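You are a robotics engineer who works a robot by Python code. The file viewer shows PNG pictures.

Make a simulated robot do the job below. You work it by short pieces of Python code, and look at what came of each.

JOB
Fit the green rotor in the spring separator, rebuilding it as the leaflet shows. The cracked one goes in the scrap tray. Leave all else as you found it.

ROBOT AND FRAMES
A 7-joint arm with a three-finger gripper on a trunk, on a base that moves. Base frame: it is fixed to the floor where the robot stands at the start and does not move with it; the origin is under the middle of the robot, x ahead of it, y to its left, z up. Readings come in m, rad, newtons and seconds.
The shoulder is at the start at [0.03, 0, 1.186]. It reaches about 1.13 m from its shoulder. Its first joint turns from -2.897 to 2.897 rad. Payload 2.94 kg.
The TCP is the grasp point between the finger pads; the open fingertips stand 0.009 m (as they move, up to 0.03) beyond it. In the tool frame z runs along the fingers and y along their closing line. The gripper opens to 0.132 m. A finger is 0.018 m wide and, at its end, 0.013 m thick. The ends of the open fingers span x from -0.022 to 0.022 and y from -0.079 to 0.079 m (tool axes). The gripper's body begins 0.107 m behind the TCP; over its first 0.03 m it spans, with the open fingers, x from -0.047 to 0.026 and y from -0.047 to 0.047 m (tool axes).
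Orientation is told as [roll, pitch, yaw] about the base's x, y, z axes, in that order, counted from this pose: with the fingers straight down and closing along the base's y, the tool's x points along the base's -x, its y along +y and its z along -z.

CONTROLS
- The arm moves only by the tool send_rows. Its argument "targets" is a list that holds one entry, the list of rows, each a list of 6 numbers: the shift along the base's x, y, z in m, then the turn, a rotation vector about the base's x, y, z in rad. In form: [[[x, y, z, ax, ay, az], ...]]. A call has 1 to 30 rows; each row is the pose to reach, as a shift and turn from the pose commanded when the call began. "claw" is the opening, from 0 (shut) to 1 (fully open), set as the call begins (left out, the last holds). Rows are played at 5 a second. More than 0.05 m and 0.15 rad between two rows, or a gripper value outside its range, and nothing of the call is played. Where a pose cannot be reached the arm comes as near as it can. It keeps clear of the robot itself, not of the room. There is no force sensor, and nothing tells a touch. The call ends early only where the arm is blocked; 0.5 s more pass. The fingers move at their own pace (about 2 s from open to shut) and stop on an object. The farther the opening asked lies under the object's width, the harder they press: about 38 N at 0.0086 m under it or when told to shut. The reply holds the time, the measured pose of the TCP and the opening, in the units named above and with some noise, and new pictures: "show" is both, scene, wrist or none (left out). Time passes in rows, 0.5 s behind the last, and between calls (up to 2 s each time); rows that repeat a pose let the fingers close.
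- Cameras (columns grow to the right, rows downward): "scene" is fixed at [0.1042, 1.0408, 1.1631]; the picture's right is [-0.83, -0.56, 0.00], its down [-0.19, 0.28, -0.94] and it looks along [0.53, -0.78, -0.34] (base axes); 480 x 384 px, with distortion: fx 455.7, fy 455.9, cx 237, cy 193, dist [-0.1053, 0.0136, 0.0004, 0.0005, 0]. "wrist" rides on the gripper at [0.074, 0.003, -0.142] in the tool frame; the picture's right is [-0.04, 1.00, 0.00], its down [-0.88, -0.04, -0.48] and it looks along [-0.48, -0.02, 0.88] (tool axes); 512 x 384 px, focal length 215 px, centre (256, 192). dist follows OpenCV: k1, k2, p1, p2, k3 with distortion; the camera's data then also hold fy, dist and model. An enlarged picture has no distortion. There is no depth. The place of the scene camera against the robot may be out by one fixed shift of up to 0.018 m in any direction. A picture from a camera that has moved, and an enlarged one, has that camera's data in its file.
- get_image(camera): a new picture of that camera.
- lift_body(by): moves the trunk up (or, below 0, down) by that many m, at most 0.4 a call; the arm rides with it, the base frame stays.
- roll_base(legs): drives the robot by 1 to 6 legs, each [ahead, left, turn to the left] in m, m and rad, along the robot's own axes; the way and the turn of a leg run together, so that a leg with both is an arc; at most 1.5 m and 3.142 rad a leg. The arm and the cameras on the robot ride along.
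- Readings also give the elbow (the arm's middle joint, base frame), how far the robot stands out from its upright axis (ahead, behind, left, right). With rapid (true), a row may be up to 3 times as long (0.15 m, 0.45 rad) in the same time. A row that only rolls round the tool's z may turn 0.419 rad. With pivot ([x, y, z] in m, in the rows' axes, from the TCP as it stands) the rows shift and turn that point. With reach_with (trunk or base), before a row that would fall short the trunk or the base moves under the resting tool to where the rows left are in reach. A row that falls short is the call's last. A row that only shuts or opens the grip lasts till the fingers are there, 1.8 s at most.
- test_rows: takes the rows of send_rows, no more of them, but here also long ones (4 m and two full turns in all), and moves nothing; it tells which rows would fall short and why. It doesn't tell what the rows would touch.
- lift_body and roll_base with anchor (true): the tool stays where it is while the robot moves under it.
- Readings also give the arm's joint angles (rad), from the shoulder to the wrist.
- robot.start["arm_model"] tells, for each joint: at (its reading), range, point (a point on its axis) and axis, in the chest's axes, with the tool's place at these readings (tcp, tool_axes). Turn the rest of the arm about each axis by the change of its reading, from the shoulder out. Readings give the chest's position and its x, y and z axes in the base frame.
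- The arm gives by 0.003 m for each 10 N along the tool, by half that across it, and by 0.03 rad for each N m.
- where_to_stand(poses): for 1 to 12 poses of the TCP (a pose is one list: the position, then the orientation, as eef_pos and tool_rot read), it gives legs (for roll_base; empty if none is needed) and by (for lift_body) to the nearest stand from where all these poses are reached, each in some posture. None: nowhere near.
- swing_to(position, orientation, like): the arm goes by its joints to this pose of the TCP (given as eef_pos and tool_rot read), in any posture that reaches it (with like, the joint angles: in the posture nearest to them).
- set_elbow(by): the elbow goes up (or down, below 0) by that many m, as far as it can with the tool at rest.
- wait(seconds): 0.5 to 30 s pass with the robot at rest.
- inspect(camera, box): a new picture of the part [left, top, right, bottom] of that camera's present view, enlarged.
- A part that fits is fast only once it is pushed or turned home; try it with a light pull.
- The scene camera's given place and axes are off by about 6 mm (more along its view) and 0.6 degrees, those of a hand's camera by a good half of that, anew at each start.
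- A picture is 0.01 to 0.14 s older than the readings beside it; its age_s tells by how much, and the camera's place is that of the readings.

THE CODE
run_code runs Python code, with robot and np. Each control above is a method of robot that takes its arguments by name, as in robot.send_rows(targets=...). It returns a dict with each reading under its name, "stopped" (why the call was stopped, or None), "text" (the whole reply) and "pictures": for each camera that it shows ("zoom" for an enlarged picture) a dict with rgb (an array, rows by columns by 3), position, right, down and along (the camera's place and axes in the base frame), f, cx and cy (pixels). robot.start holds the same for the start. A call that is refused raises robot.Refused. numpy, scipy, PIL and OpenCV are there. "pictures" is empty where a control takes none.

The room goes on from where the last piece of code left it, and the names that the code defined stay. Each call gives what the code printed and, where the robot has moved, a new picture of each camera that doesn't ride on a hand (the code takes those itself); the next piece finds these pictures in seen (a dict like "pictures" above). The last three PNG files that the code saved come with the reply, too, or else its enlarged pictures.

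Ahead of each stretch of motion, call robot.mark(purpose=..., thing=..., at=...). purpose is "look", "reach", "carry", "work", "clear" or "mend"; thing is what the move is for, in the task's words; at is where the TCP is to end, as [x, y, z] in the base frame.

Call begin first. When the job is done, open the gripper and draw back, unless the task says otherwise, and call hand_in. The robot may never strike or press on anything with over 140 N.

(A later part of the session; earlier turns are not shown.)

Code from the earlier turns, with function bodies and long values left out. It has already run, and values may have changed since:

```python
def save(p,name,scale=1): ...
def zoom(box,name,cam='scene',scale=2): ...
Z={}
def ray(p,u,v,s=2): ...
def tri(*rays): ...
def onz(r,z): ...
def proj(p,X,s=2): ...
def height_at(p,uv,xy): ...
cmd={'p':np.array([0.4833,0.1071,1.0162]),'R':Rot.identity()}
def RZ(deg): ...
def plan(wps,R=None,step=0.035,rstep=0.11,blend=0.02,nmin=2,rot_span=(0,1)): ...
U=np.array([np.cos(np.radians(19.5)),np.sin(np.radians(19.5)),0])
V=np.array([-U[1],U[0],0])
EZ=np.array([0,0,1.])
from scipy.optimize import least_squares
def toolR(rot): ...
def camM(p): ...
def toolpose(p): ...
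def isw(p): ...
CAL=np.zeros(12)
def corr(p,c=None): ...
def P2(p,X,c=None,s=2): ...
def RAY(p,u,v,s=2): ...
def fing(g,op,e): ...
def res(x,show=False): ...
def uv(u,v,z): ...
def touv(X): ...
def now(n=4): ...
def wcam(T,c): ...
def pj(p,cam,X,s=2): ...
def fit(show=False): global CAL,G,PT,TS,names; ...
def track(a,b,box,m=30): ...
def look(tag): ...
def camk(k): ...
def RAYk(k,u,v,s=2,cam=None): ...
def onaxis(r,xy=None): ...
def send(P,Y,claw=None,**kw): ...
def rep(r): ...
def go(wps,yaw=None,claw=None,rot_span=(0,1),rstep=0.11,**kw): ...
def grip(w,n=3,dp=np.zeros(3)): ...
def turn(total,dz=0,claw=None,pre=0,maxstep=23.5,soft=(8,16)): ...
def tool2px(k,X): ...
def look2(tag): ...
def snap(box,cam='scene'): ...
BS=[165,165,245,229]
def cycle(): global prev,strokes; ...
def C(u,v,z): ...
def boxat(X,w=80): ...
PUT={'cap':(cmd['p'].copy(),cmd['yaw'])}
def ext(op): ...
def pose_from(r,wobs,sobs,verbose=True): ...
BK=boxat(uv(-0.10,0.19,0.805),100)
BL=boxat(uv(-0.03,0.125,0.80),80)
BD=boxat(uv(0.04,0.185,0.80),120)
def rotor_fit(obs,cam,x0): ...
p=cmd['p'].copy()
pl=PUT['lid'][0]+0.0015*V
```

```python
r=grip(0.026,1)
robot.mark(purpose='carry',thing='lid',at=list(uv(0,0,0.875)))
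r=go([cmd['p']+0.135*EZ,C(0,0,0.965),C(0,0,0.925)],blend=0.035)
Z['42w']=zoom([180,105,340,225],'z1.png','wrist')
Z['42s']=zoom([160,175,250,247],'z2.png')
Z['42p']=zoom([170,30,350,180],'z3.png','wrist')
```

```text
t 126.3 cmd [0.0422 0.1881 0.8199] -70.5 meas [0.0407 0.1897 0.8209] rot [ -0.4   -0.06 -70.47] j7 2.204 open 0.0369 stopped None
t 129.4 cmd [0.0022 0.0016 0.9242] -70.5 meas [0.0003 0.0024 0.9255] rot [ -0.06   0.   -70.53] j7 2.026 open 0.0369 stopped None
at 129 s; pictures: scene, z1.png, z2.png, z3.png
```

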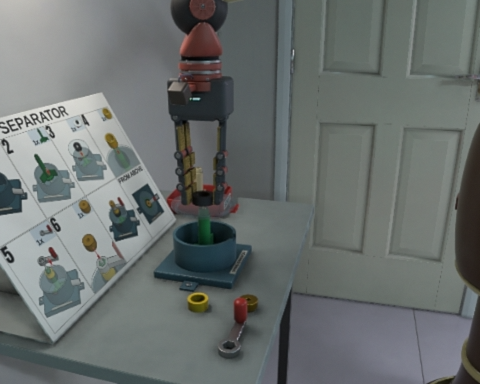

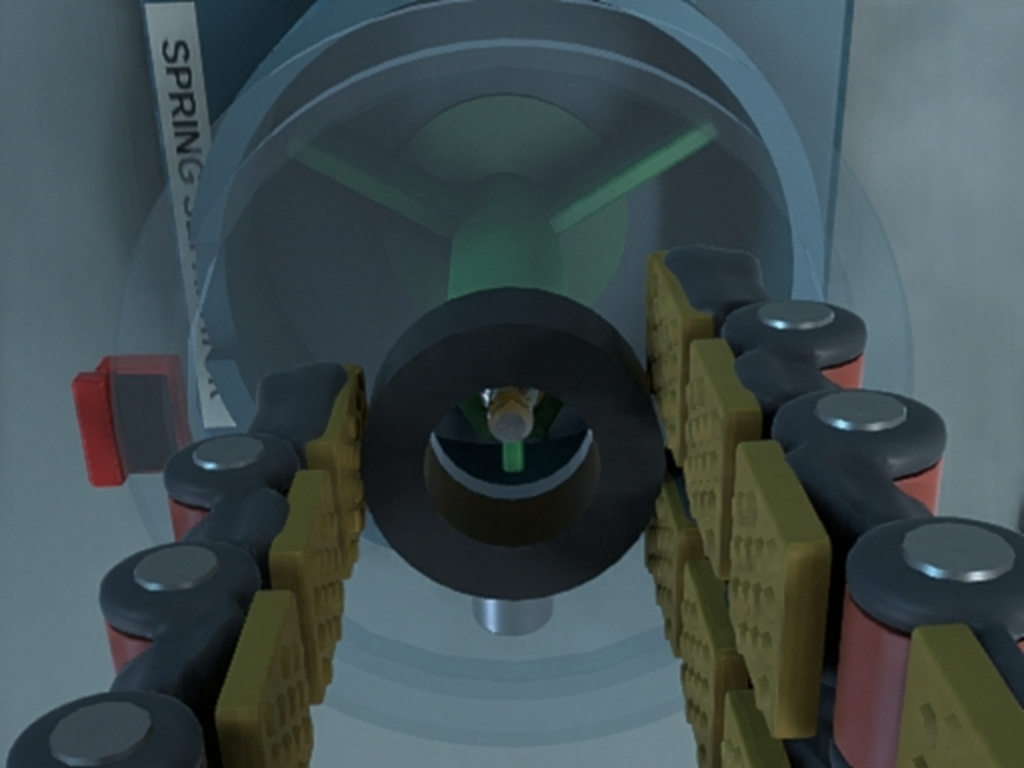

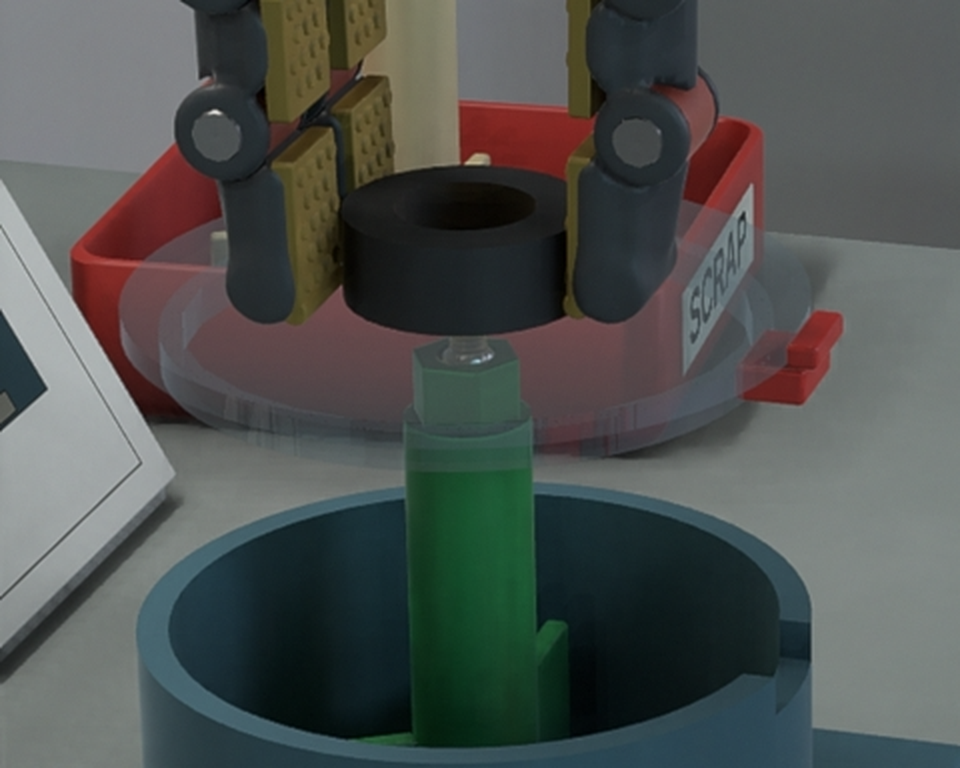

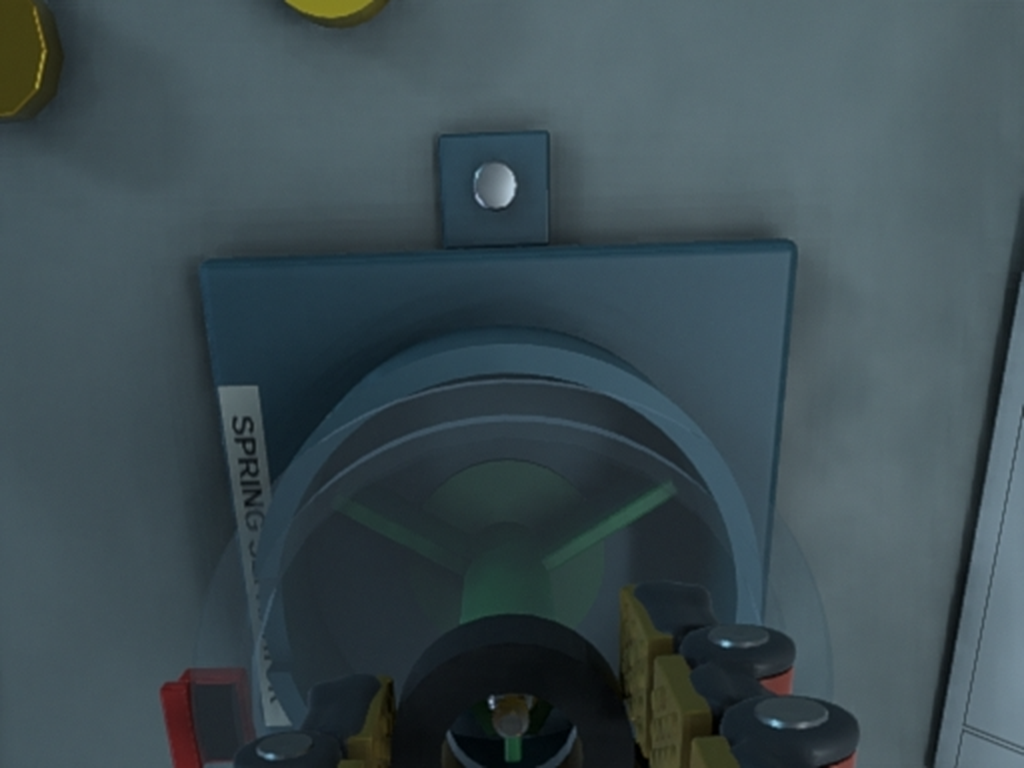

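```python
t=pose_from(r,[('pFL','42p',205,264),('pBL','42p',792,245),('bolt','42p',495,185),('stud','42w',511,426)],[('nd','42s',214,135),('td','42s',637,136)])
cam=wcam(t,CAL)
def circ(k,pts,z,cam=None):
    P=np.array([touv(onz(RAYk(k,*p,cam=cam),z))[:2] for p in pts])
    s=least_squares(lambda x:np.linalg.norm(P-x[:2],axis=1)-x[2],[*P.mean(0),0.01],x_scale=0.001); return s.x
X,e=tri(RAYk('42w',512.5,464,cam=cam),RAYk('42s',467,204)); print('hub top',touv(X),e)
print(circ('42w',[(425,466),(600,463),(512,389),(512,546)],X[2],cam),circ('42w',[(362,455),(666,452),(513,599),(512,324)],X[2],cam))
Xt,e=tri(RAYk('42w',98,429,cam=cam),RAYk('42s',816,331)); print('tab',touv(Xt),e,'was',touv(PT['tab']))
print('notch',[touv(onz(RAYk('41t',*p),0.8395)) for p in [(818,578),(852,581),(779,638),(813,642)]])
```

```text
true uvz [-0.0003  0.0005  0.9256] rpy [ -0.03  -0.12 -70.51] res [-0.9  0.3  1.1  0.   0.3  0.6 -0.6 -0.5 -0.7 -1.1  1.2  1. ]
hub top [-0.0002 -0.      0.9076] [0.00027189233166936193, 0.00027189233166950586]
[ 0.     -0.0007  0.0108] [ 0.0002 -0.0006  0.0187]
tab [-0.0552  0.0006  0.8926] [3.709223398666765e-05, 3.709223398663826e-05] was [-0.0551  0.0009  0.843 ]
notch [array([-0.0468, -0.01  ,  0.8395]), array([-0.0516, -0.0103,  0.8395]), array([-0.0466,  0.01  ,  0.8395]), array([-0.0514,  0.0101,  0.8395])]
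at 129 s; pictures: none, as the robot has not moved
```

```python
z0=cmd['p'][2]
r=go([cmd['p']+0.0004*V-0.025*EZ],step=0.007)
Z['43w']=snap([180,105,340,225],'wrist')
d,q=track(Z['42w'],Z['43w'],(36,175,70,245),m=12); lag=(r['eef_pos'][2]-cmd['p'][2])*1000; print('tab in hand',d,q,'lag',lag)
if np.abs(d).max()<1.5 and lag<3:
    p=cmd['p'].copy(); p[2]=z0-0.0508
    r=go([p],step=0.007)
Z['44w']=zoom([180,105,340,225],'z1.png','wrist')
Z['44s']=zoom([165,195,245,259],'z2.png')
save(Z['26s'],'z3.png',2)
```

```text
t 130.9 cmd [0.0022 0.002  0.8992] -70.5 meas [-0.0004  0.0017  0.9   ] rot [ -0.06   0.   -70.53] j7 2.026 open 0.0369 stopped None
tab in hand [0.0682 0.0031] 0.98914695 lag 0.8000000000000229
t 132.1 cmd [0.0022 0.002  0.8734] -70.5 meas [0.0014 0.0003 0.877 ] rot [  0.06  -0.46 -70.59] j7 2.037 open 0.0369 stopped None
at 132 s; pictures: scene, z1.png, z2.png, z3.png
```

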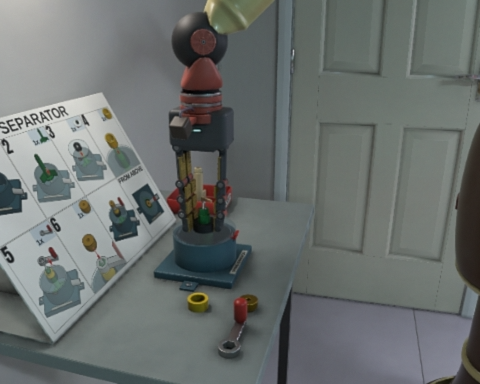

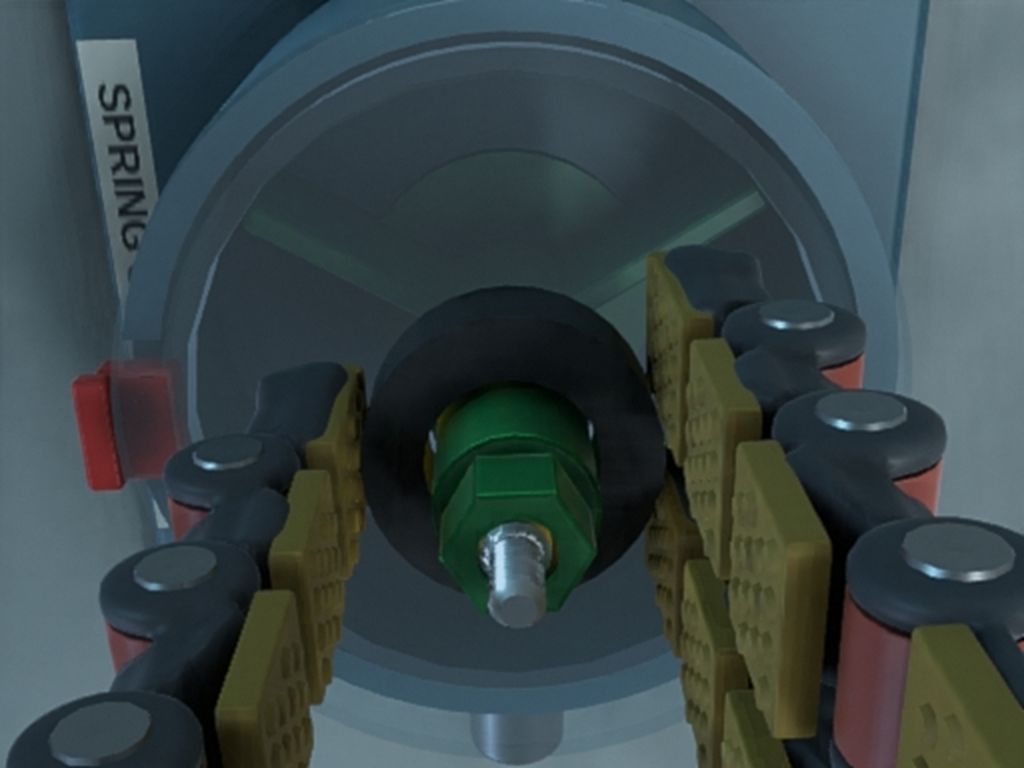

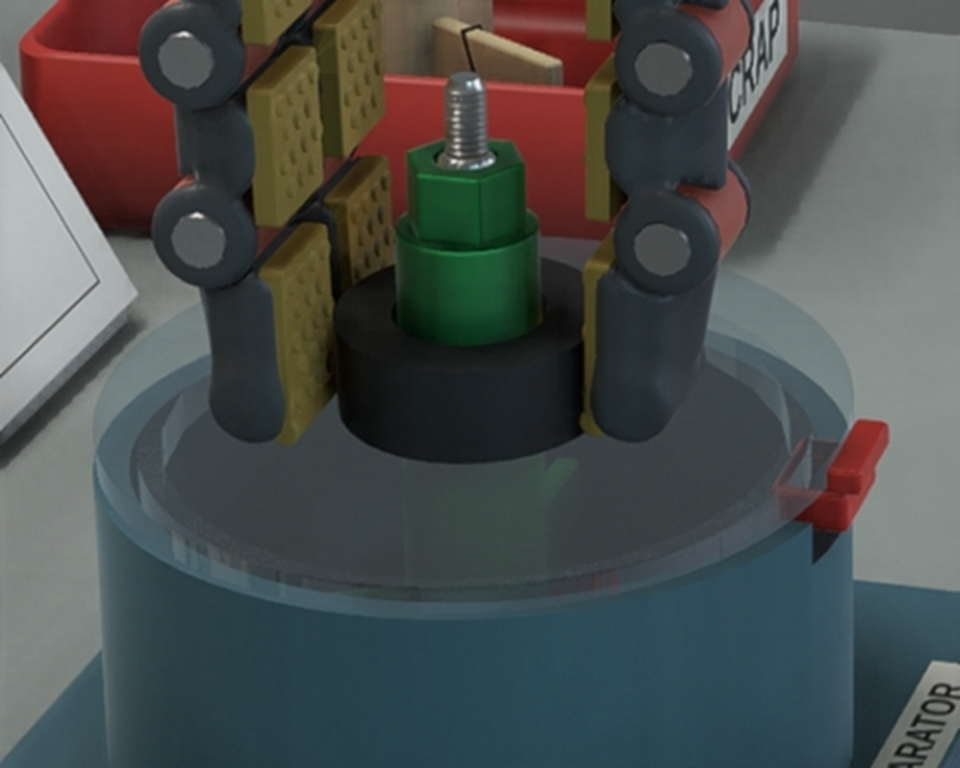

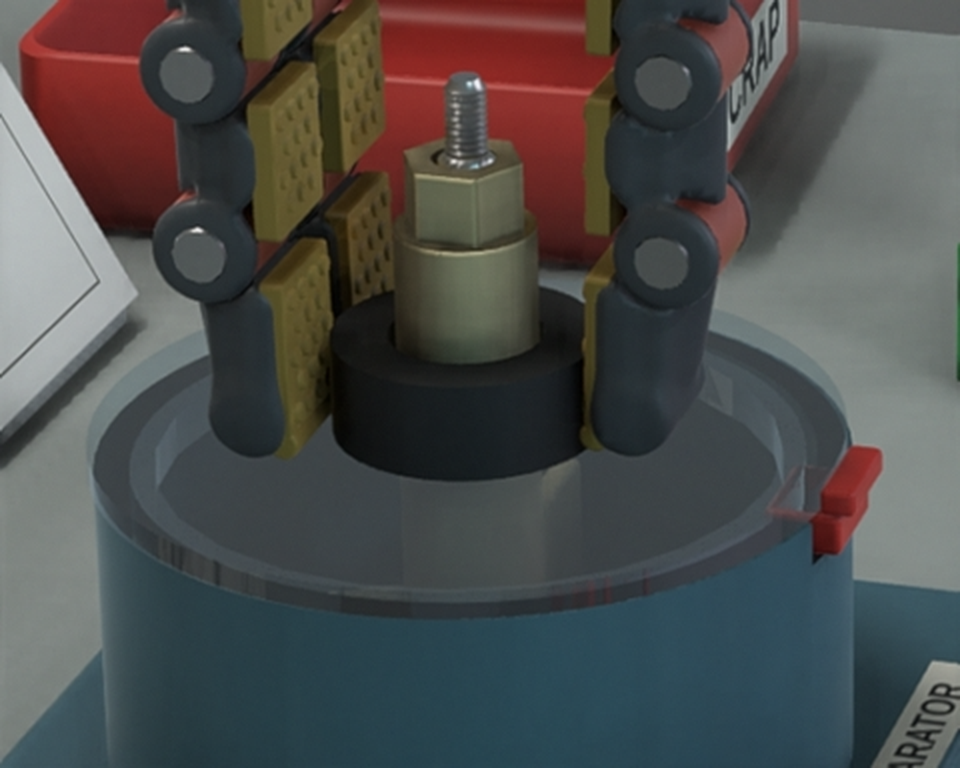

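```python
Z['45s']=zoom([205,210,269,261],'z1.png')
Z['45w']=zoom([175,140,260,204],'z2.png','wrist')
Z['45p']=zoom([170,90,350,230],'z3.png','wrist')
```

```text
at 132 s; pictures: z1.png, z2.png, z3.png
```

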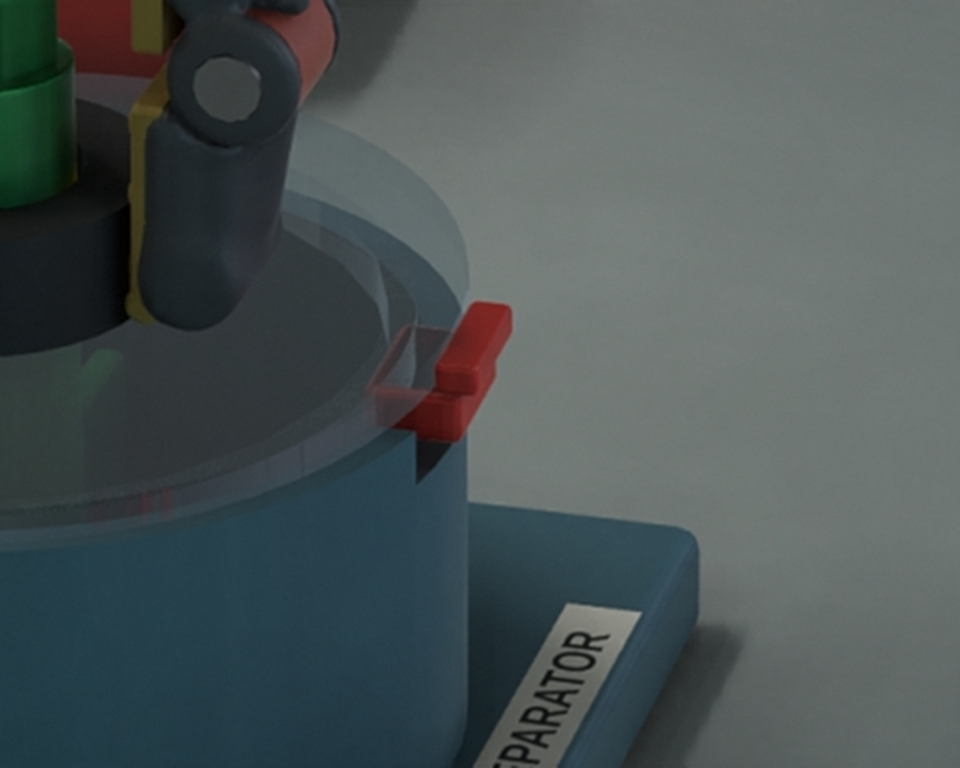

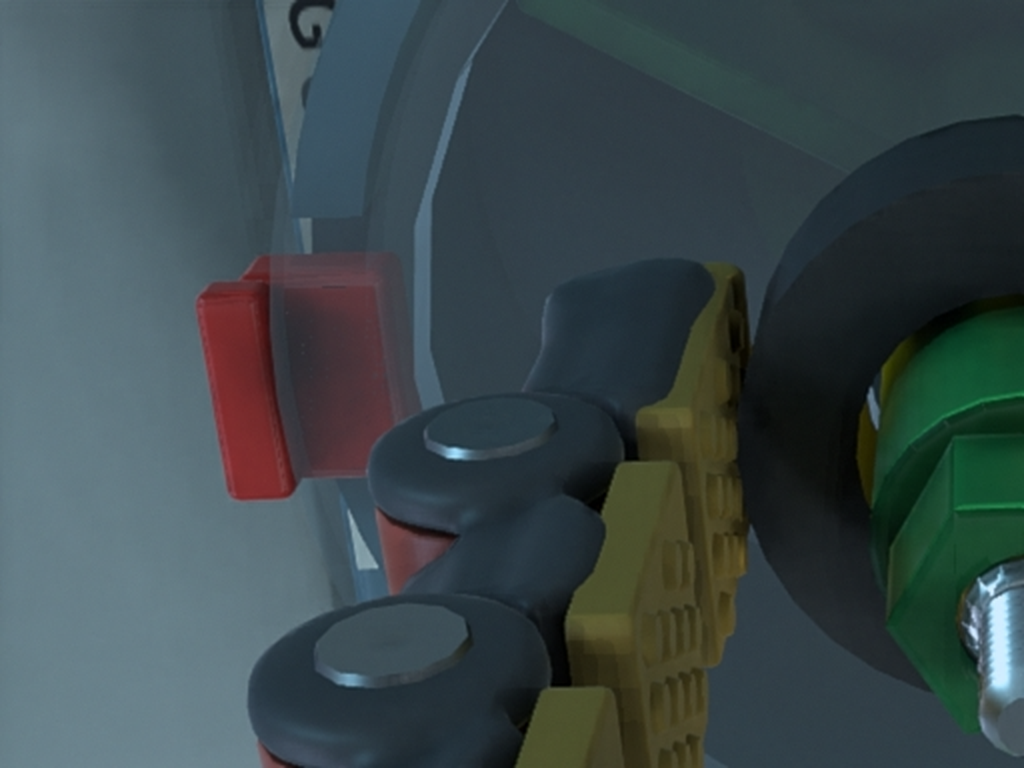

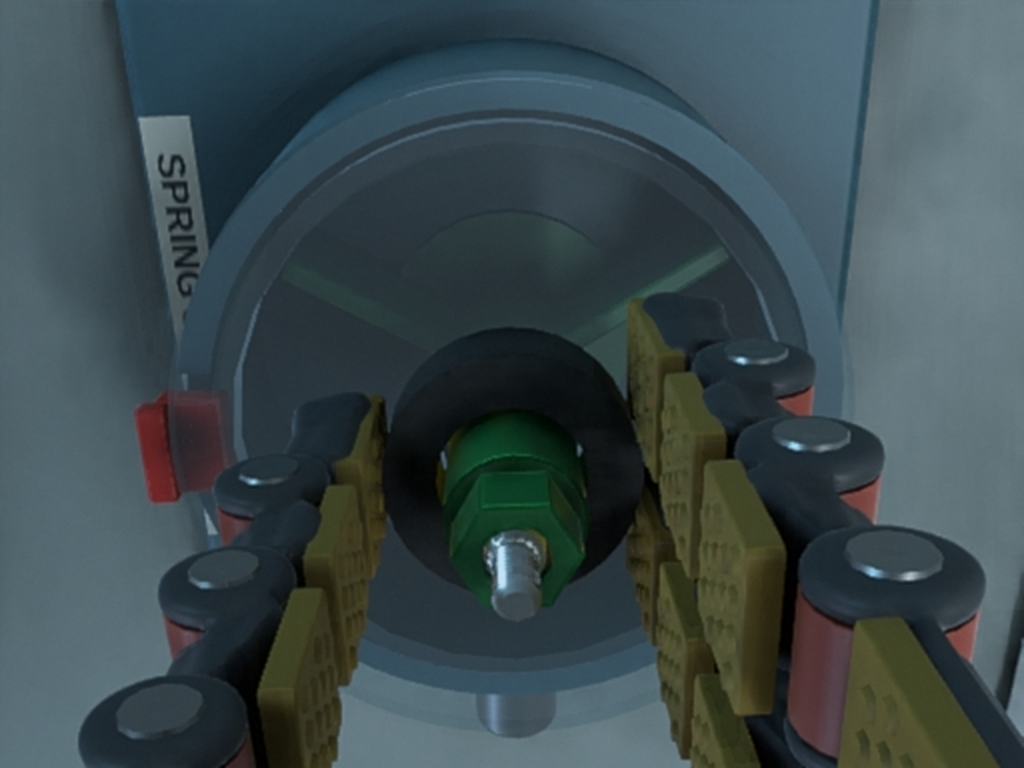

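```python
robot.mark(purpose='mend',thing='lid',at=list(uv(0,0,0.8745)))
p=cmd['p']+0.002*V+0.0005*U
r=send([cmd['p']+0.001*V+0.0003*U,p,p-0.0005*EZ],[cmd['yaw']]*3)
Z['46w']=zoom([180,105,340,225],'z1.png','wrist')
Z['46s']=zoom([165,195,245,259],'z2.png')
```

```text
t 132.8 cmd [0.0027 0.004  0.8729] -70.5 meas [0.0007 0.003  0.8752] rot [ -0.06   0.11 -70.53] j7 2.026 open 0.0369 stopped None
at 133 s; pictures: scene, z1.png, z2.png
```

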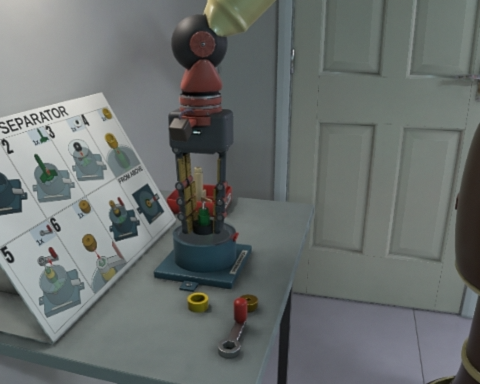

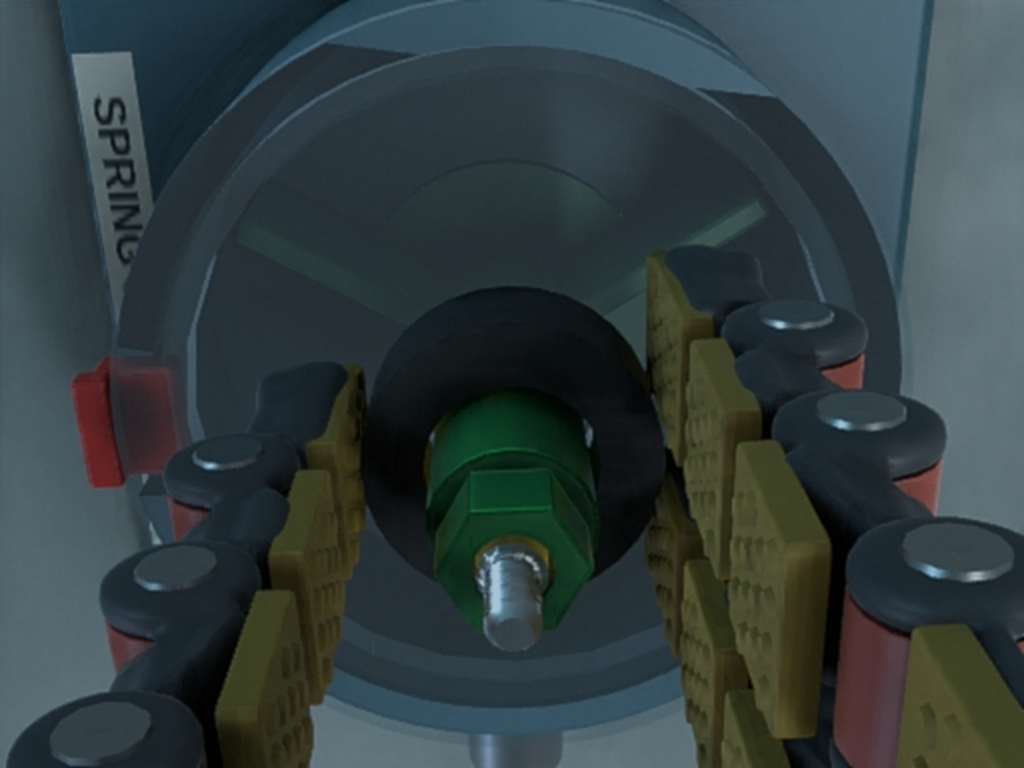

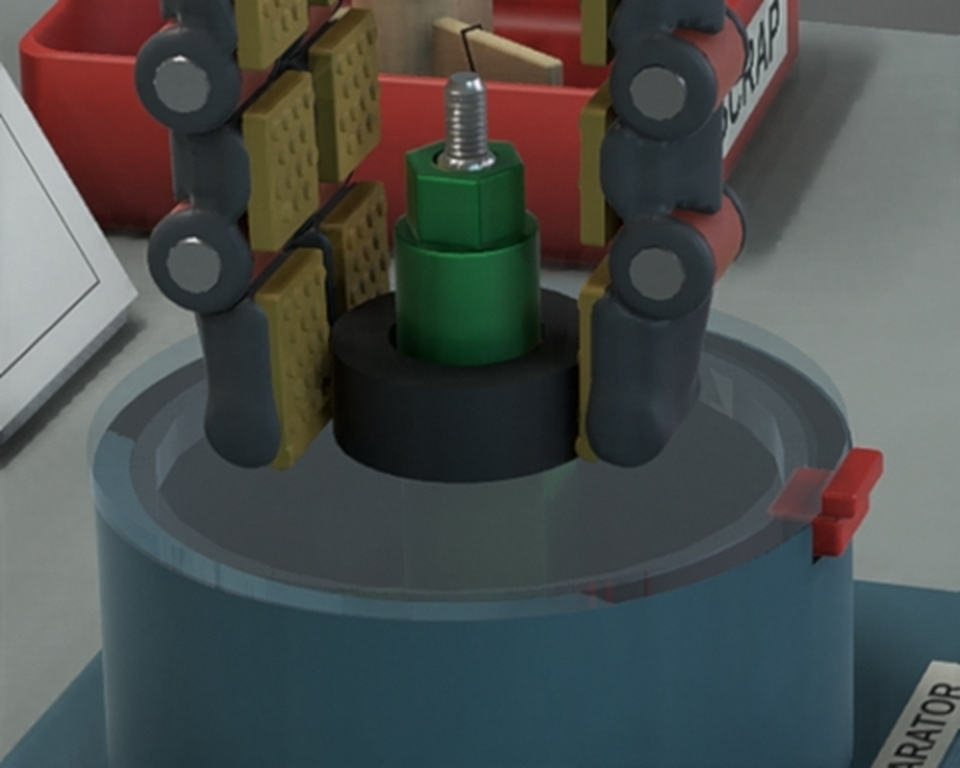

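```python
robot.mark(purpose='clear',thing='lid',at=list(uv(0,0,0.94)))
r=grip(0.050,1,dp=-0.001*V)
robot.mark(purpose='reach',thing='yellow sleeve',at=list(uv(-0.03,0.125,0.8115)))
ps=PUT['sleeve'][0]-0.0012*EZ
r=go([cmd['p']+0.082*EZ,ps+0.12*EZ,ps],blend=0.035)
Z['47w']=zoom([200,115,320,215],'z1.png','wrist')
Z['47s']=zoom(BL,'z2.png')
Z['47t']=zoom([165,195,245,259],'z3.png')
```

```text
t 133.7 cmd [0.0027 0.003  0.8729] -70.5 meas [0.0007 0.003  0.875 ] rot [ -0.17   0.   -70.53] j7 2.026 open 0.0496 stopped None
t 136.5 cmd [-0.0278  0.1266  0.8108] -70.5 meas [-0.029   0.1257  0.8111] rot [ -0.17   0.   -70.53] j7 2.194 open 0.0496 stopped None
at 136 s; pictures: scene, z1.png, z2.png, z3.png
```

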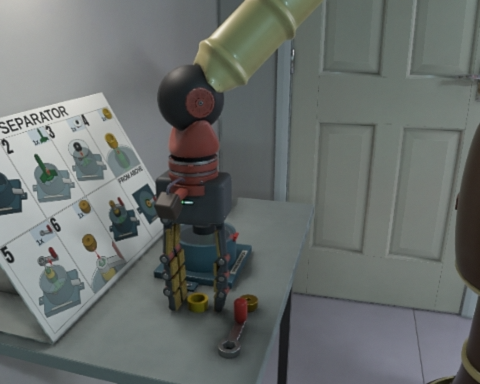

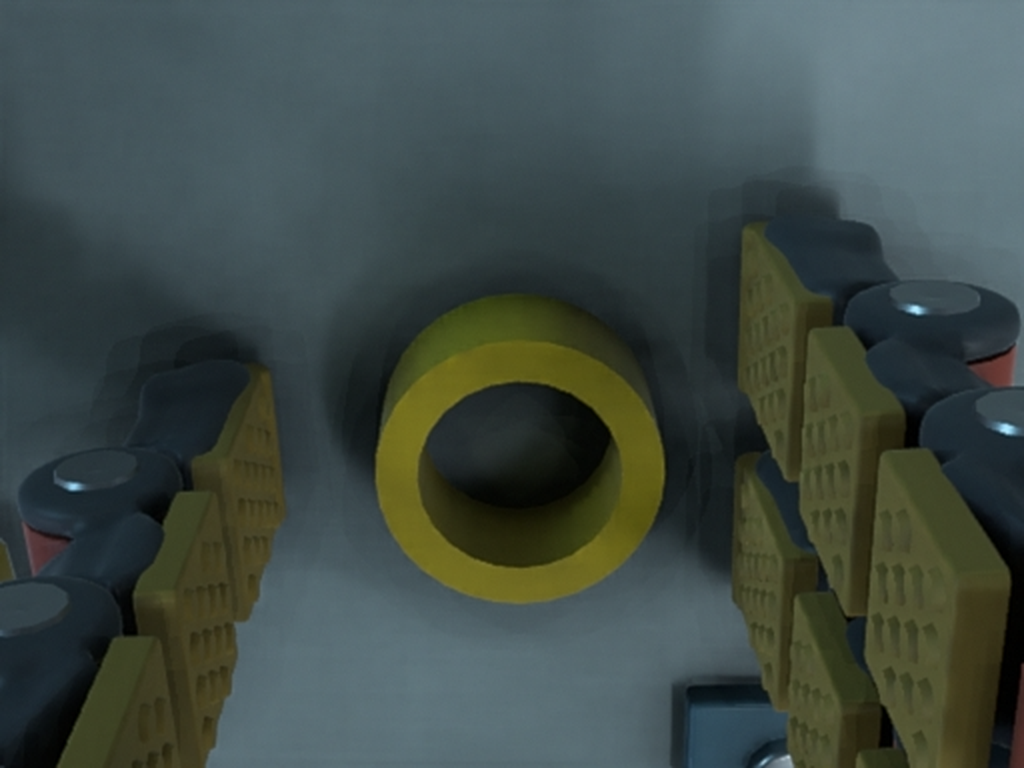

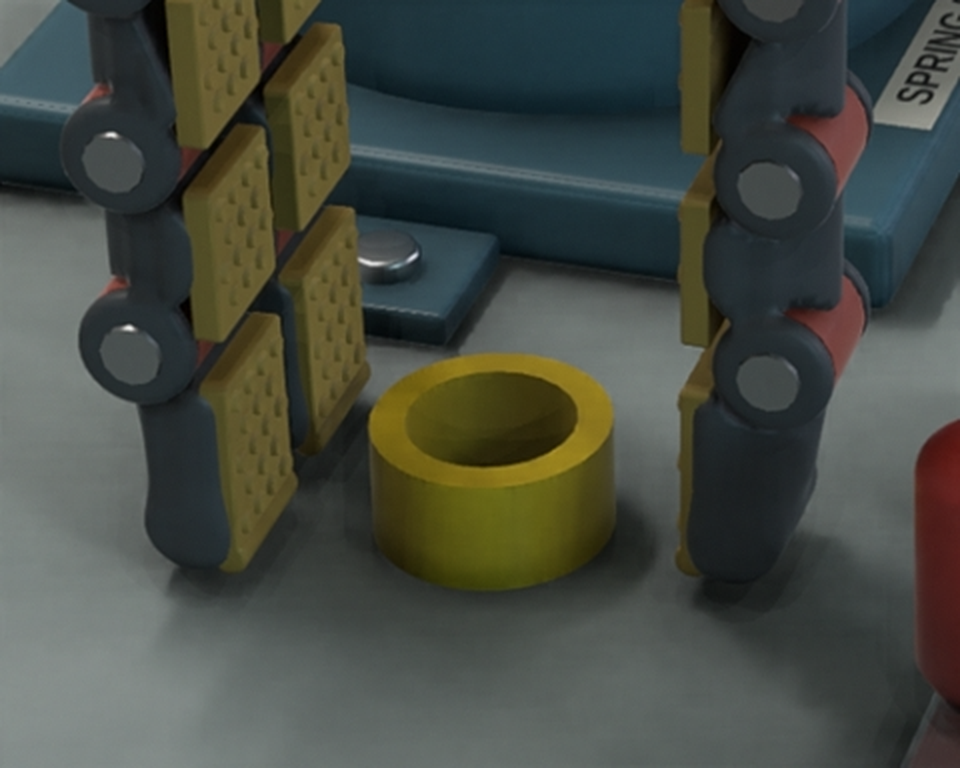

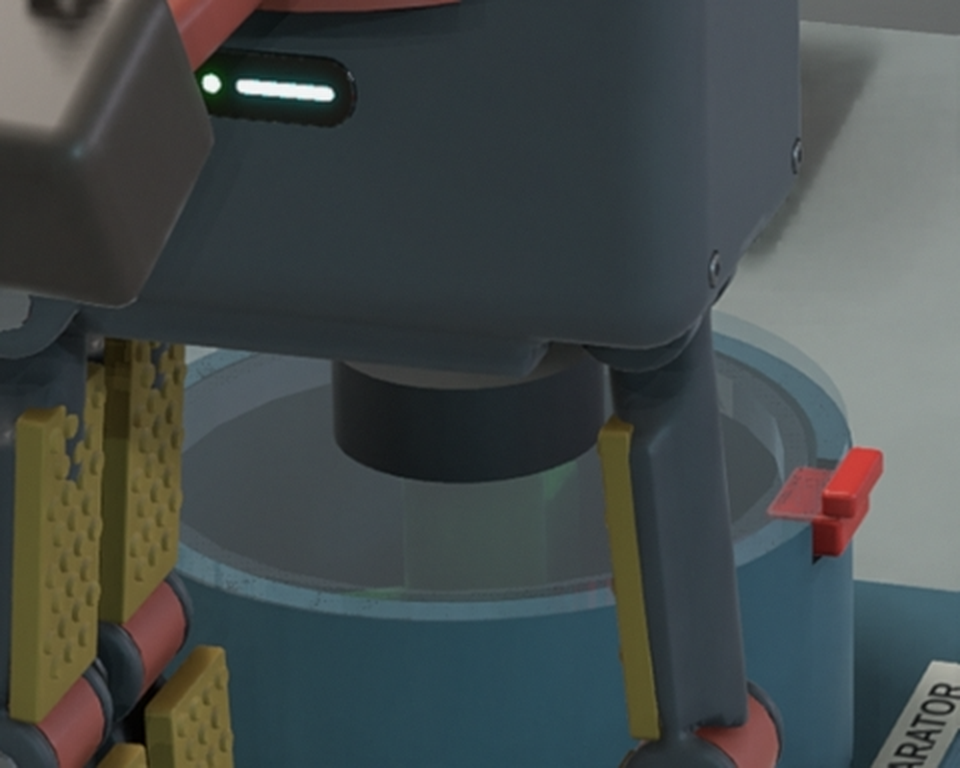

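```python
r=grip(0.019,1,dp=0.0005*U)
robot.mark(purpose='carry',thing='yellow sleeve',at=list(uv(0,0,0.889)))
r=go([cmd['p']+0.135*EZ,C(0,0,0.96),C(0,0.0003,0.920)],blend=0.035)
look('48')
```

```text
t 137.6 cmd [-0.0273  0.1266  0.8108] -70.5 meas [-0.0292  0.125   0.8116] rot [ -0.34  -0.11 -70.36] j7 2.192 open 0.0288 stopped None
t 140.3 cmd [0.0022 0.0019 0.9192] -70.5 meas [-0.0002  0.0005  0.9201] rot [ -0.29  -0.11 -70.24] j7 2.025 open 0.0288 stopped None
at 140 s; pictures: scene, z1.png, z3.png, z2.png
```

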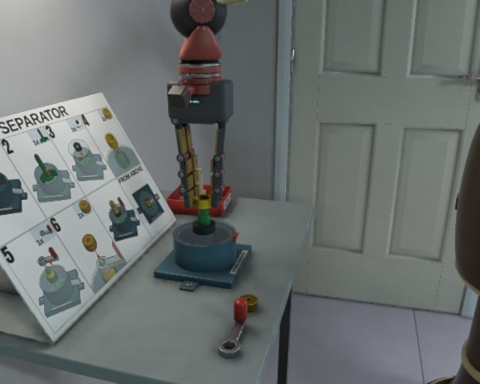

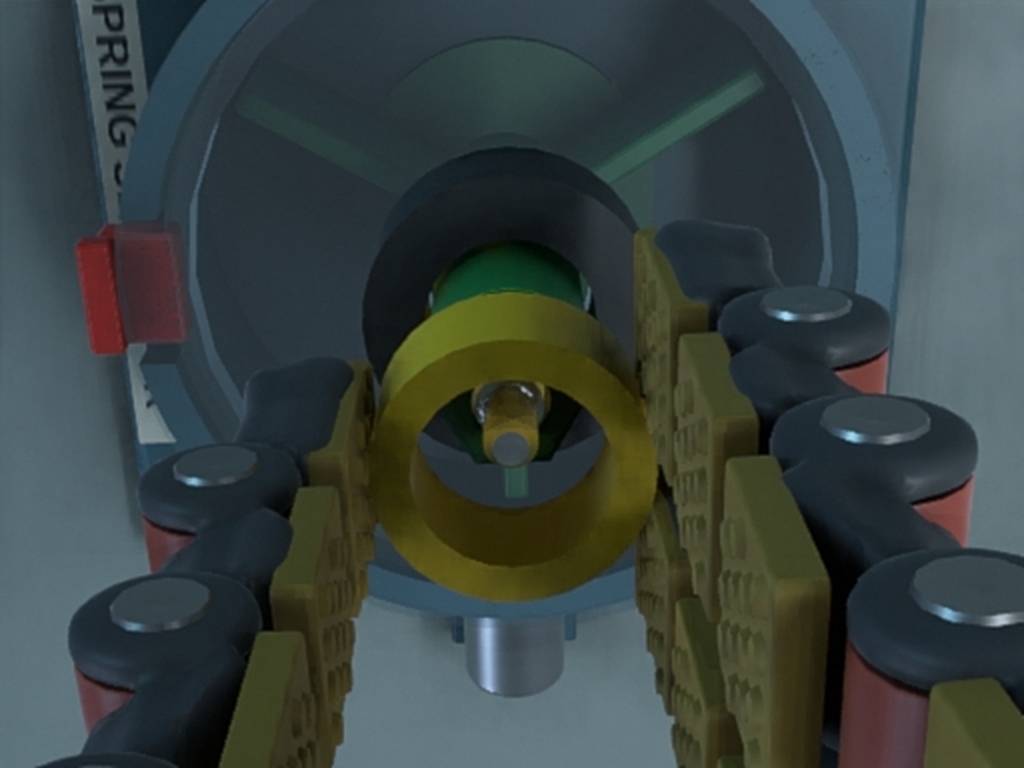

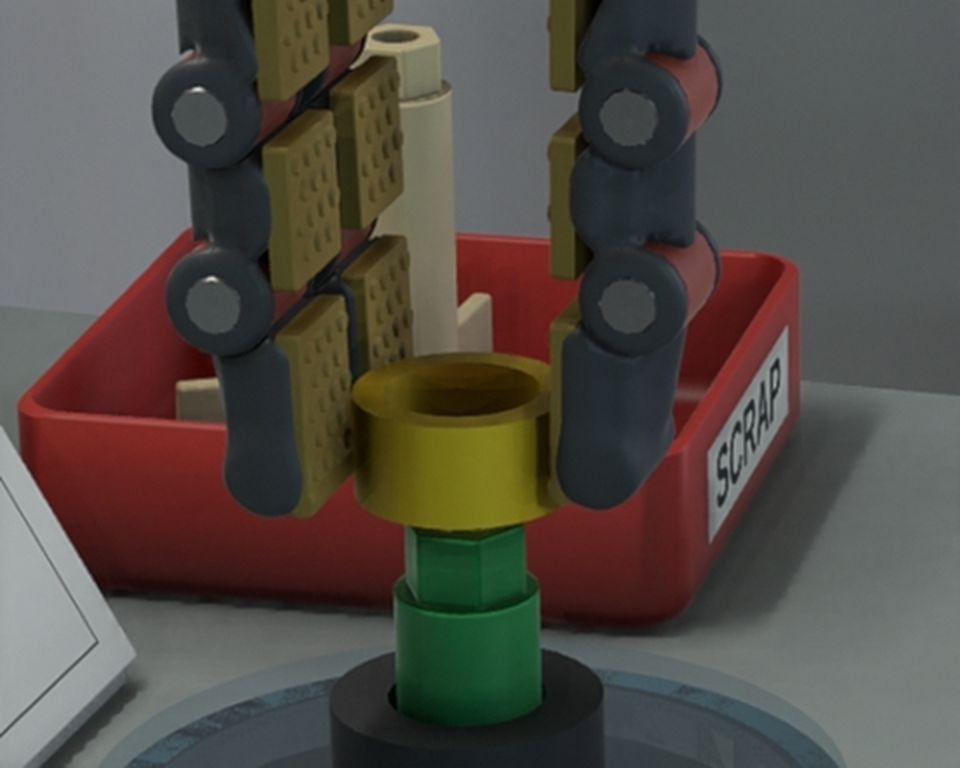

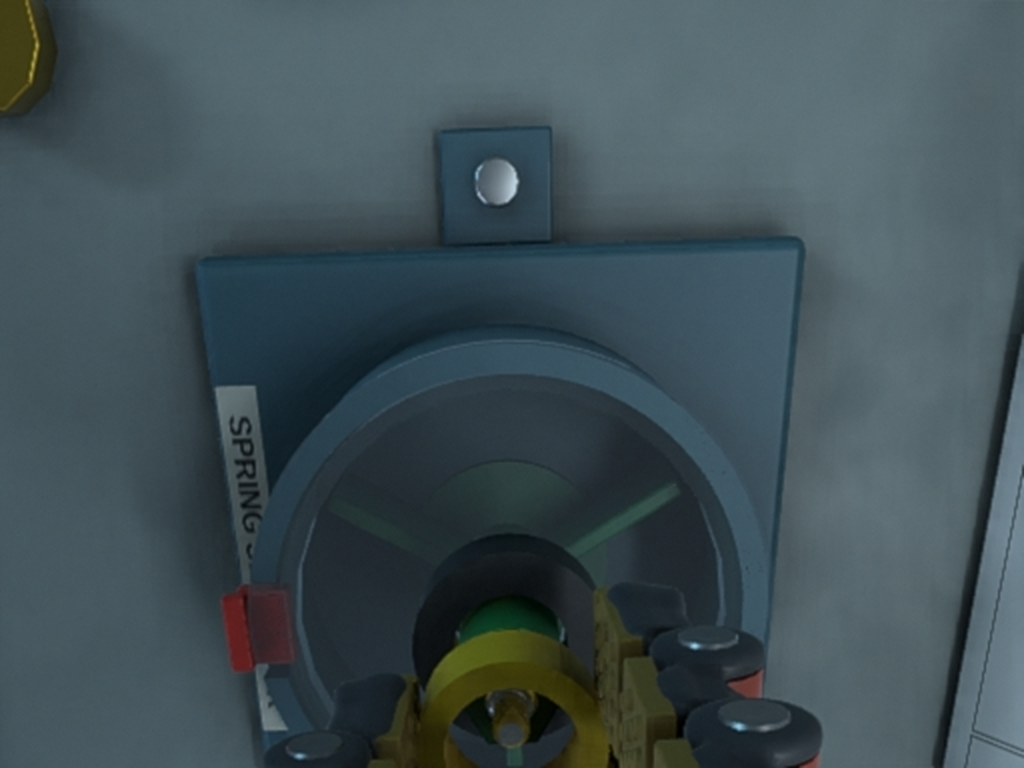

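```python
t=pose_from(r,[('pFL','48p',201,262),('pBL','48p',800,242),('bolt','48p',496,182),('stud','48w',511,447)],[('nd','48s',211,305),('td','48s',628,306),('nm','48s',198,117),('tm','48s',628,116)])
cam=wcam(t,CAL)
X,e=tri(RAYk('48w',513,471,cam=cam),RAYk('48s',463,390)); print('sleeve top',touv(X),e)
print(circ('48w',[(411,474),(615,470),(513,381),(513,566)],X[2],cam),circ('48w',[(370,472),(657,468),(513,600),(513,340)],X[2],cam))
for z in (0.865,0.873): print('axis px',P2(Z['48s'],uv(0,0,z)))
print('sleeve outer edges',(352+574)/2,'shaft',(395+541)/2)
```

```text
true uvz [-0.0002  0.      0.9209] rpy [ -0.19  -0.13 -70.54] res [-1.   0.4  0.5  0.3  0.4  0.3 -0.6 -0.2 -0.7 -0.2  1.2 -0.2 -1.  -0.3
  2.   0.7]
sleeve top [0.0001 0.     0.9018] [0.00013525148929856455, 0.00013525148929860518]
[ 0.0002 -0.0005  0.0105] [ 0.0002 -0.0004  0.0148]
axis px [468.5987 642.4999]
axis px [467.2871 588.3544]
sleeve outer edges 463.0 shaft 468.0
at 140 s; pictures: none, as the robot has not moved
```

```python
z0=cmd['p'][2]
r=go([cmd['p']-0.0002*U+0.0004*V-0.019*EZ],step=0.006)
Z['49s']=snap(BS); Z['49w']=snap([200,115,320,215],'wrist')
d,q=track(Z['48s'],Z['49s'],(185,205,270,250),m=80); ex=(P2(Z['48s'],uv(0,0,0.88))-P2(Z['48s'],uv(0,0,0.899)))/2; print(d,q,ex)
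dp,q2=track(Z['48s'],Z['49s'],(85,128,135,178),m=80); print('finger',dp,q2)
if abs(d[1]-ex[1])<3 and q>0.7:
    p=cmd['p'].copy(); p[2]=z0-0.031
    r=go([p],step=0.006)
Z['50w']=zoom([200,115,320,215],'z1.png','wrist')
Z['50s']=zoom(BS,'z2.png')
```

```text
t 141.7 cmd [0.002  0.0023 0.9002] -70.5 meas [-0.0006  0.001   0.9013] rot [ -0.34  -0.11 -70.36] j7 2.025 open 0.0288 stopped None
[ 4.3198 67.4411] 0.9845383 [ 1.5866 65.4993]
finger [ 5.2993 69.2189] 0.9454814
t 142.6 cmd [0.002  0.0023 0.8882] -70.5 meas [0.0009 0.0015 0.8902] rot [ -0.34  -0.11 -70.36] j7 2.026 open 0.0288 stopped None
at 143 s; pictures: scene, z1.png, z2.png
```

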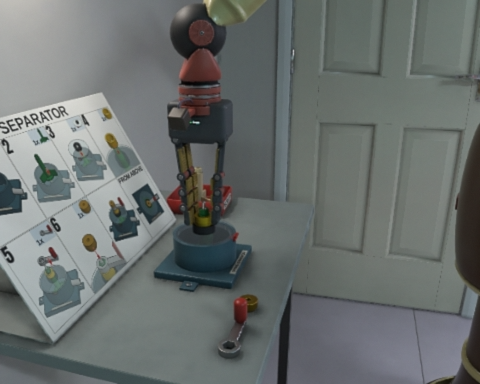

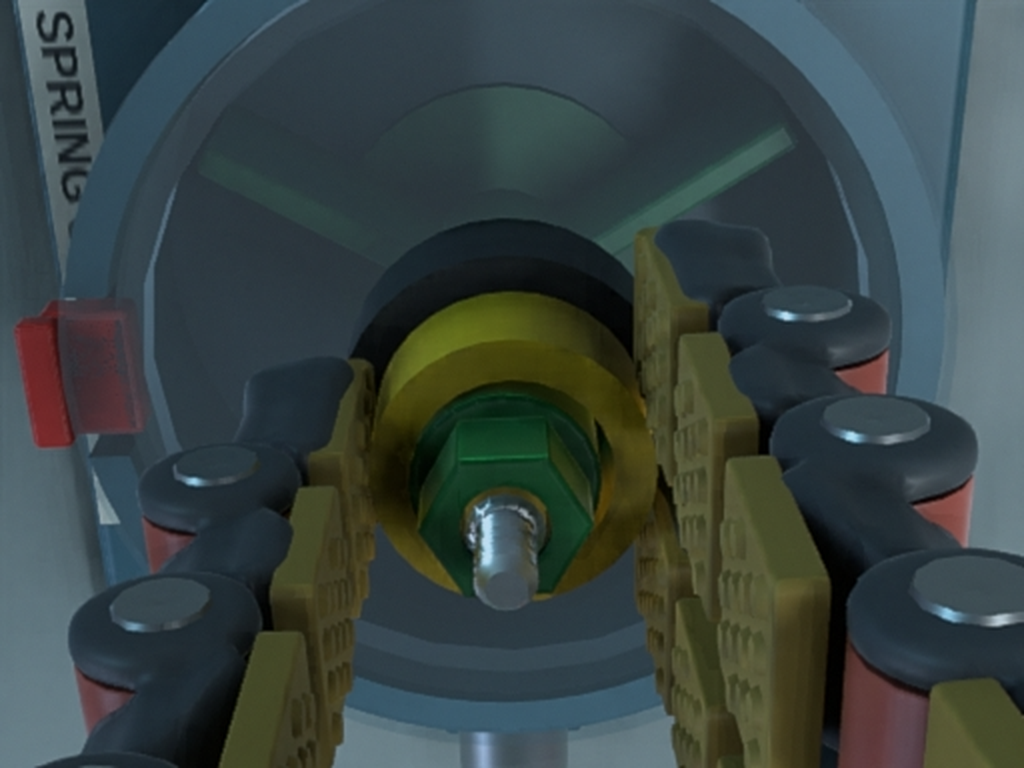

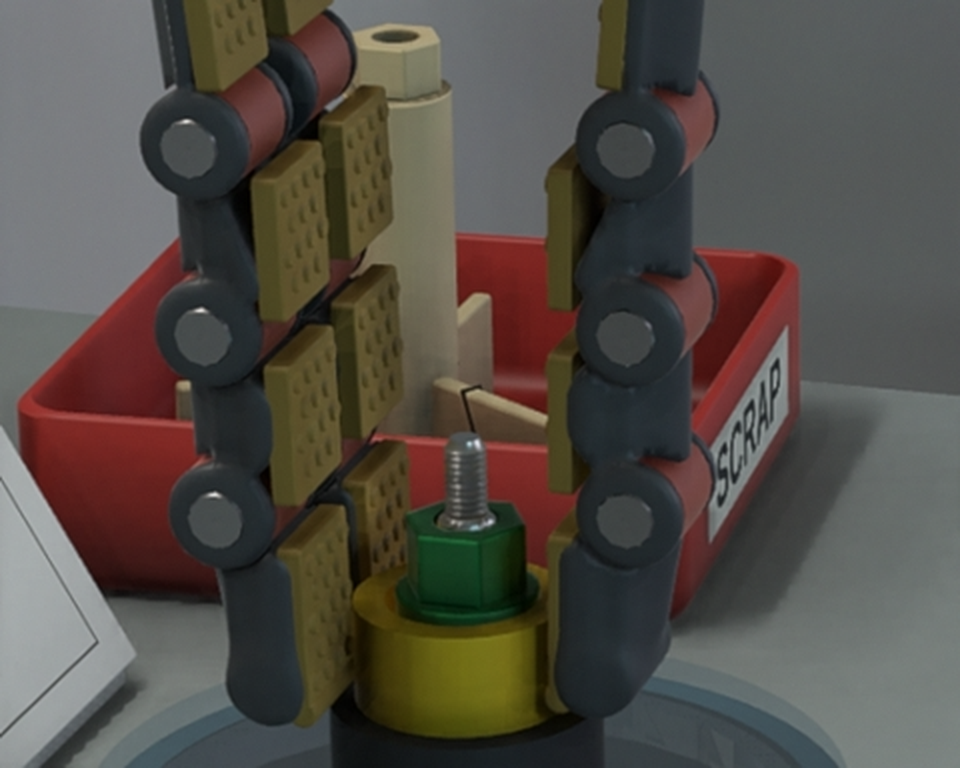

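```python
robot.mark(purpose='clear',thing='yellow sleeve',at=list(uv(0,0,0.94)))
r=grip(0.045,1)
Z['51w']=zoom([215,135,300,199],'z3.png','wrist'); Z['51s']=snap(BS); Z['51p']=snap([170,30,350,180],'wrist'); r51=r; c51=(cmd['p'].copy(),cmd['yaw'])
robot.mark(purpose='reach',thing='crank',at=list(uv(-0.10,0.21,0.811)))
pc=PUT['crank'][0].copy(); pc[2]=0.8100
r=go([cmd['p']+0.07*EZ,pc+0.115*EZ,pc],blend=0.035)
Z['52w']=zoom([200,115,320,215],'z1.png','wrist')
Z['52s']=zoom(BK,'z2.png')
```

```text
t 143.6 cmd [0.002  0.0023 0.8882] -70.5 meas [-0.0002  0.0012  0.8889] rot [ -0.06   0.06 -70.65] j7 2.026 open 0.0449 stopped None
t 147.1 cmd [-0.0978  0.2116  0.81  ] -70.5 meas [-0.0996  0.2113  0.8108] rot [ -0.06  -0.06 -70.65] j7 2.342 open 0.0449 stopped None
at 147 s; pictures: scene, z3.png, z1.png, z2.png
```

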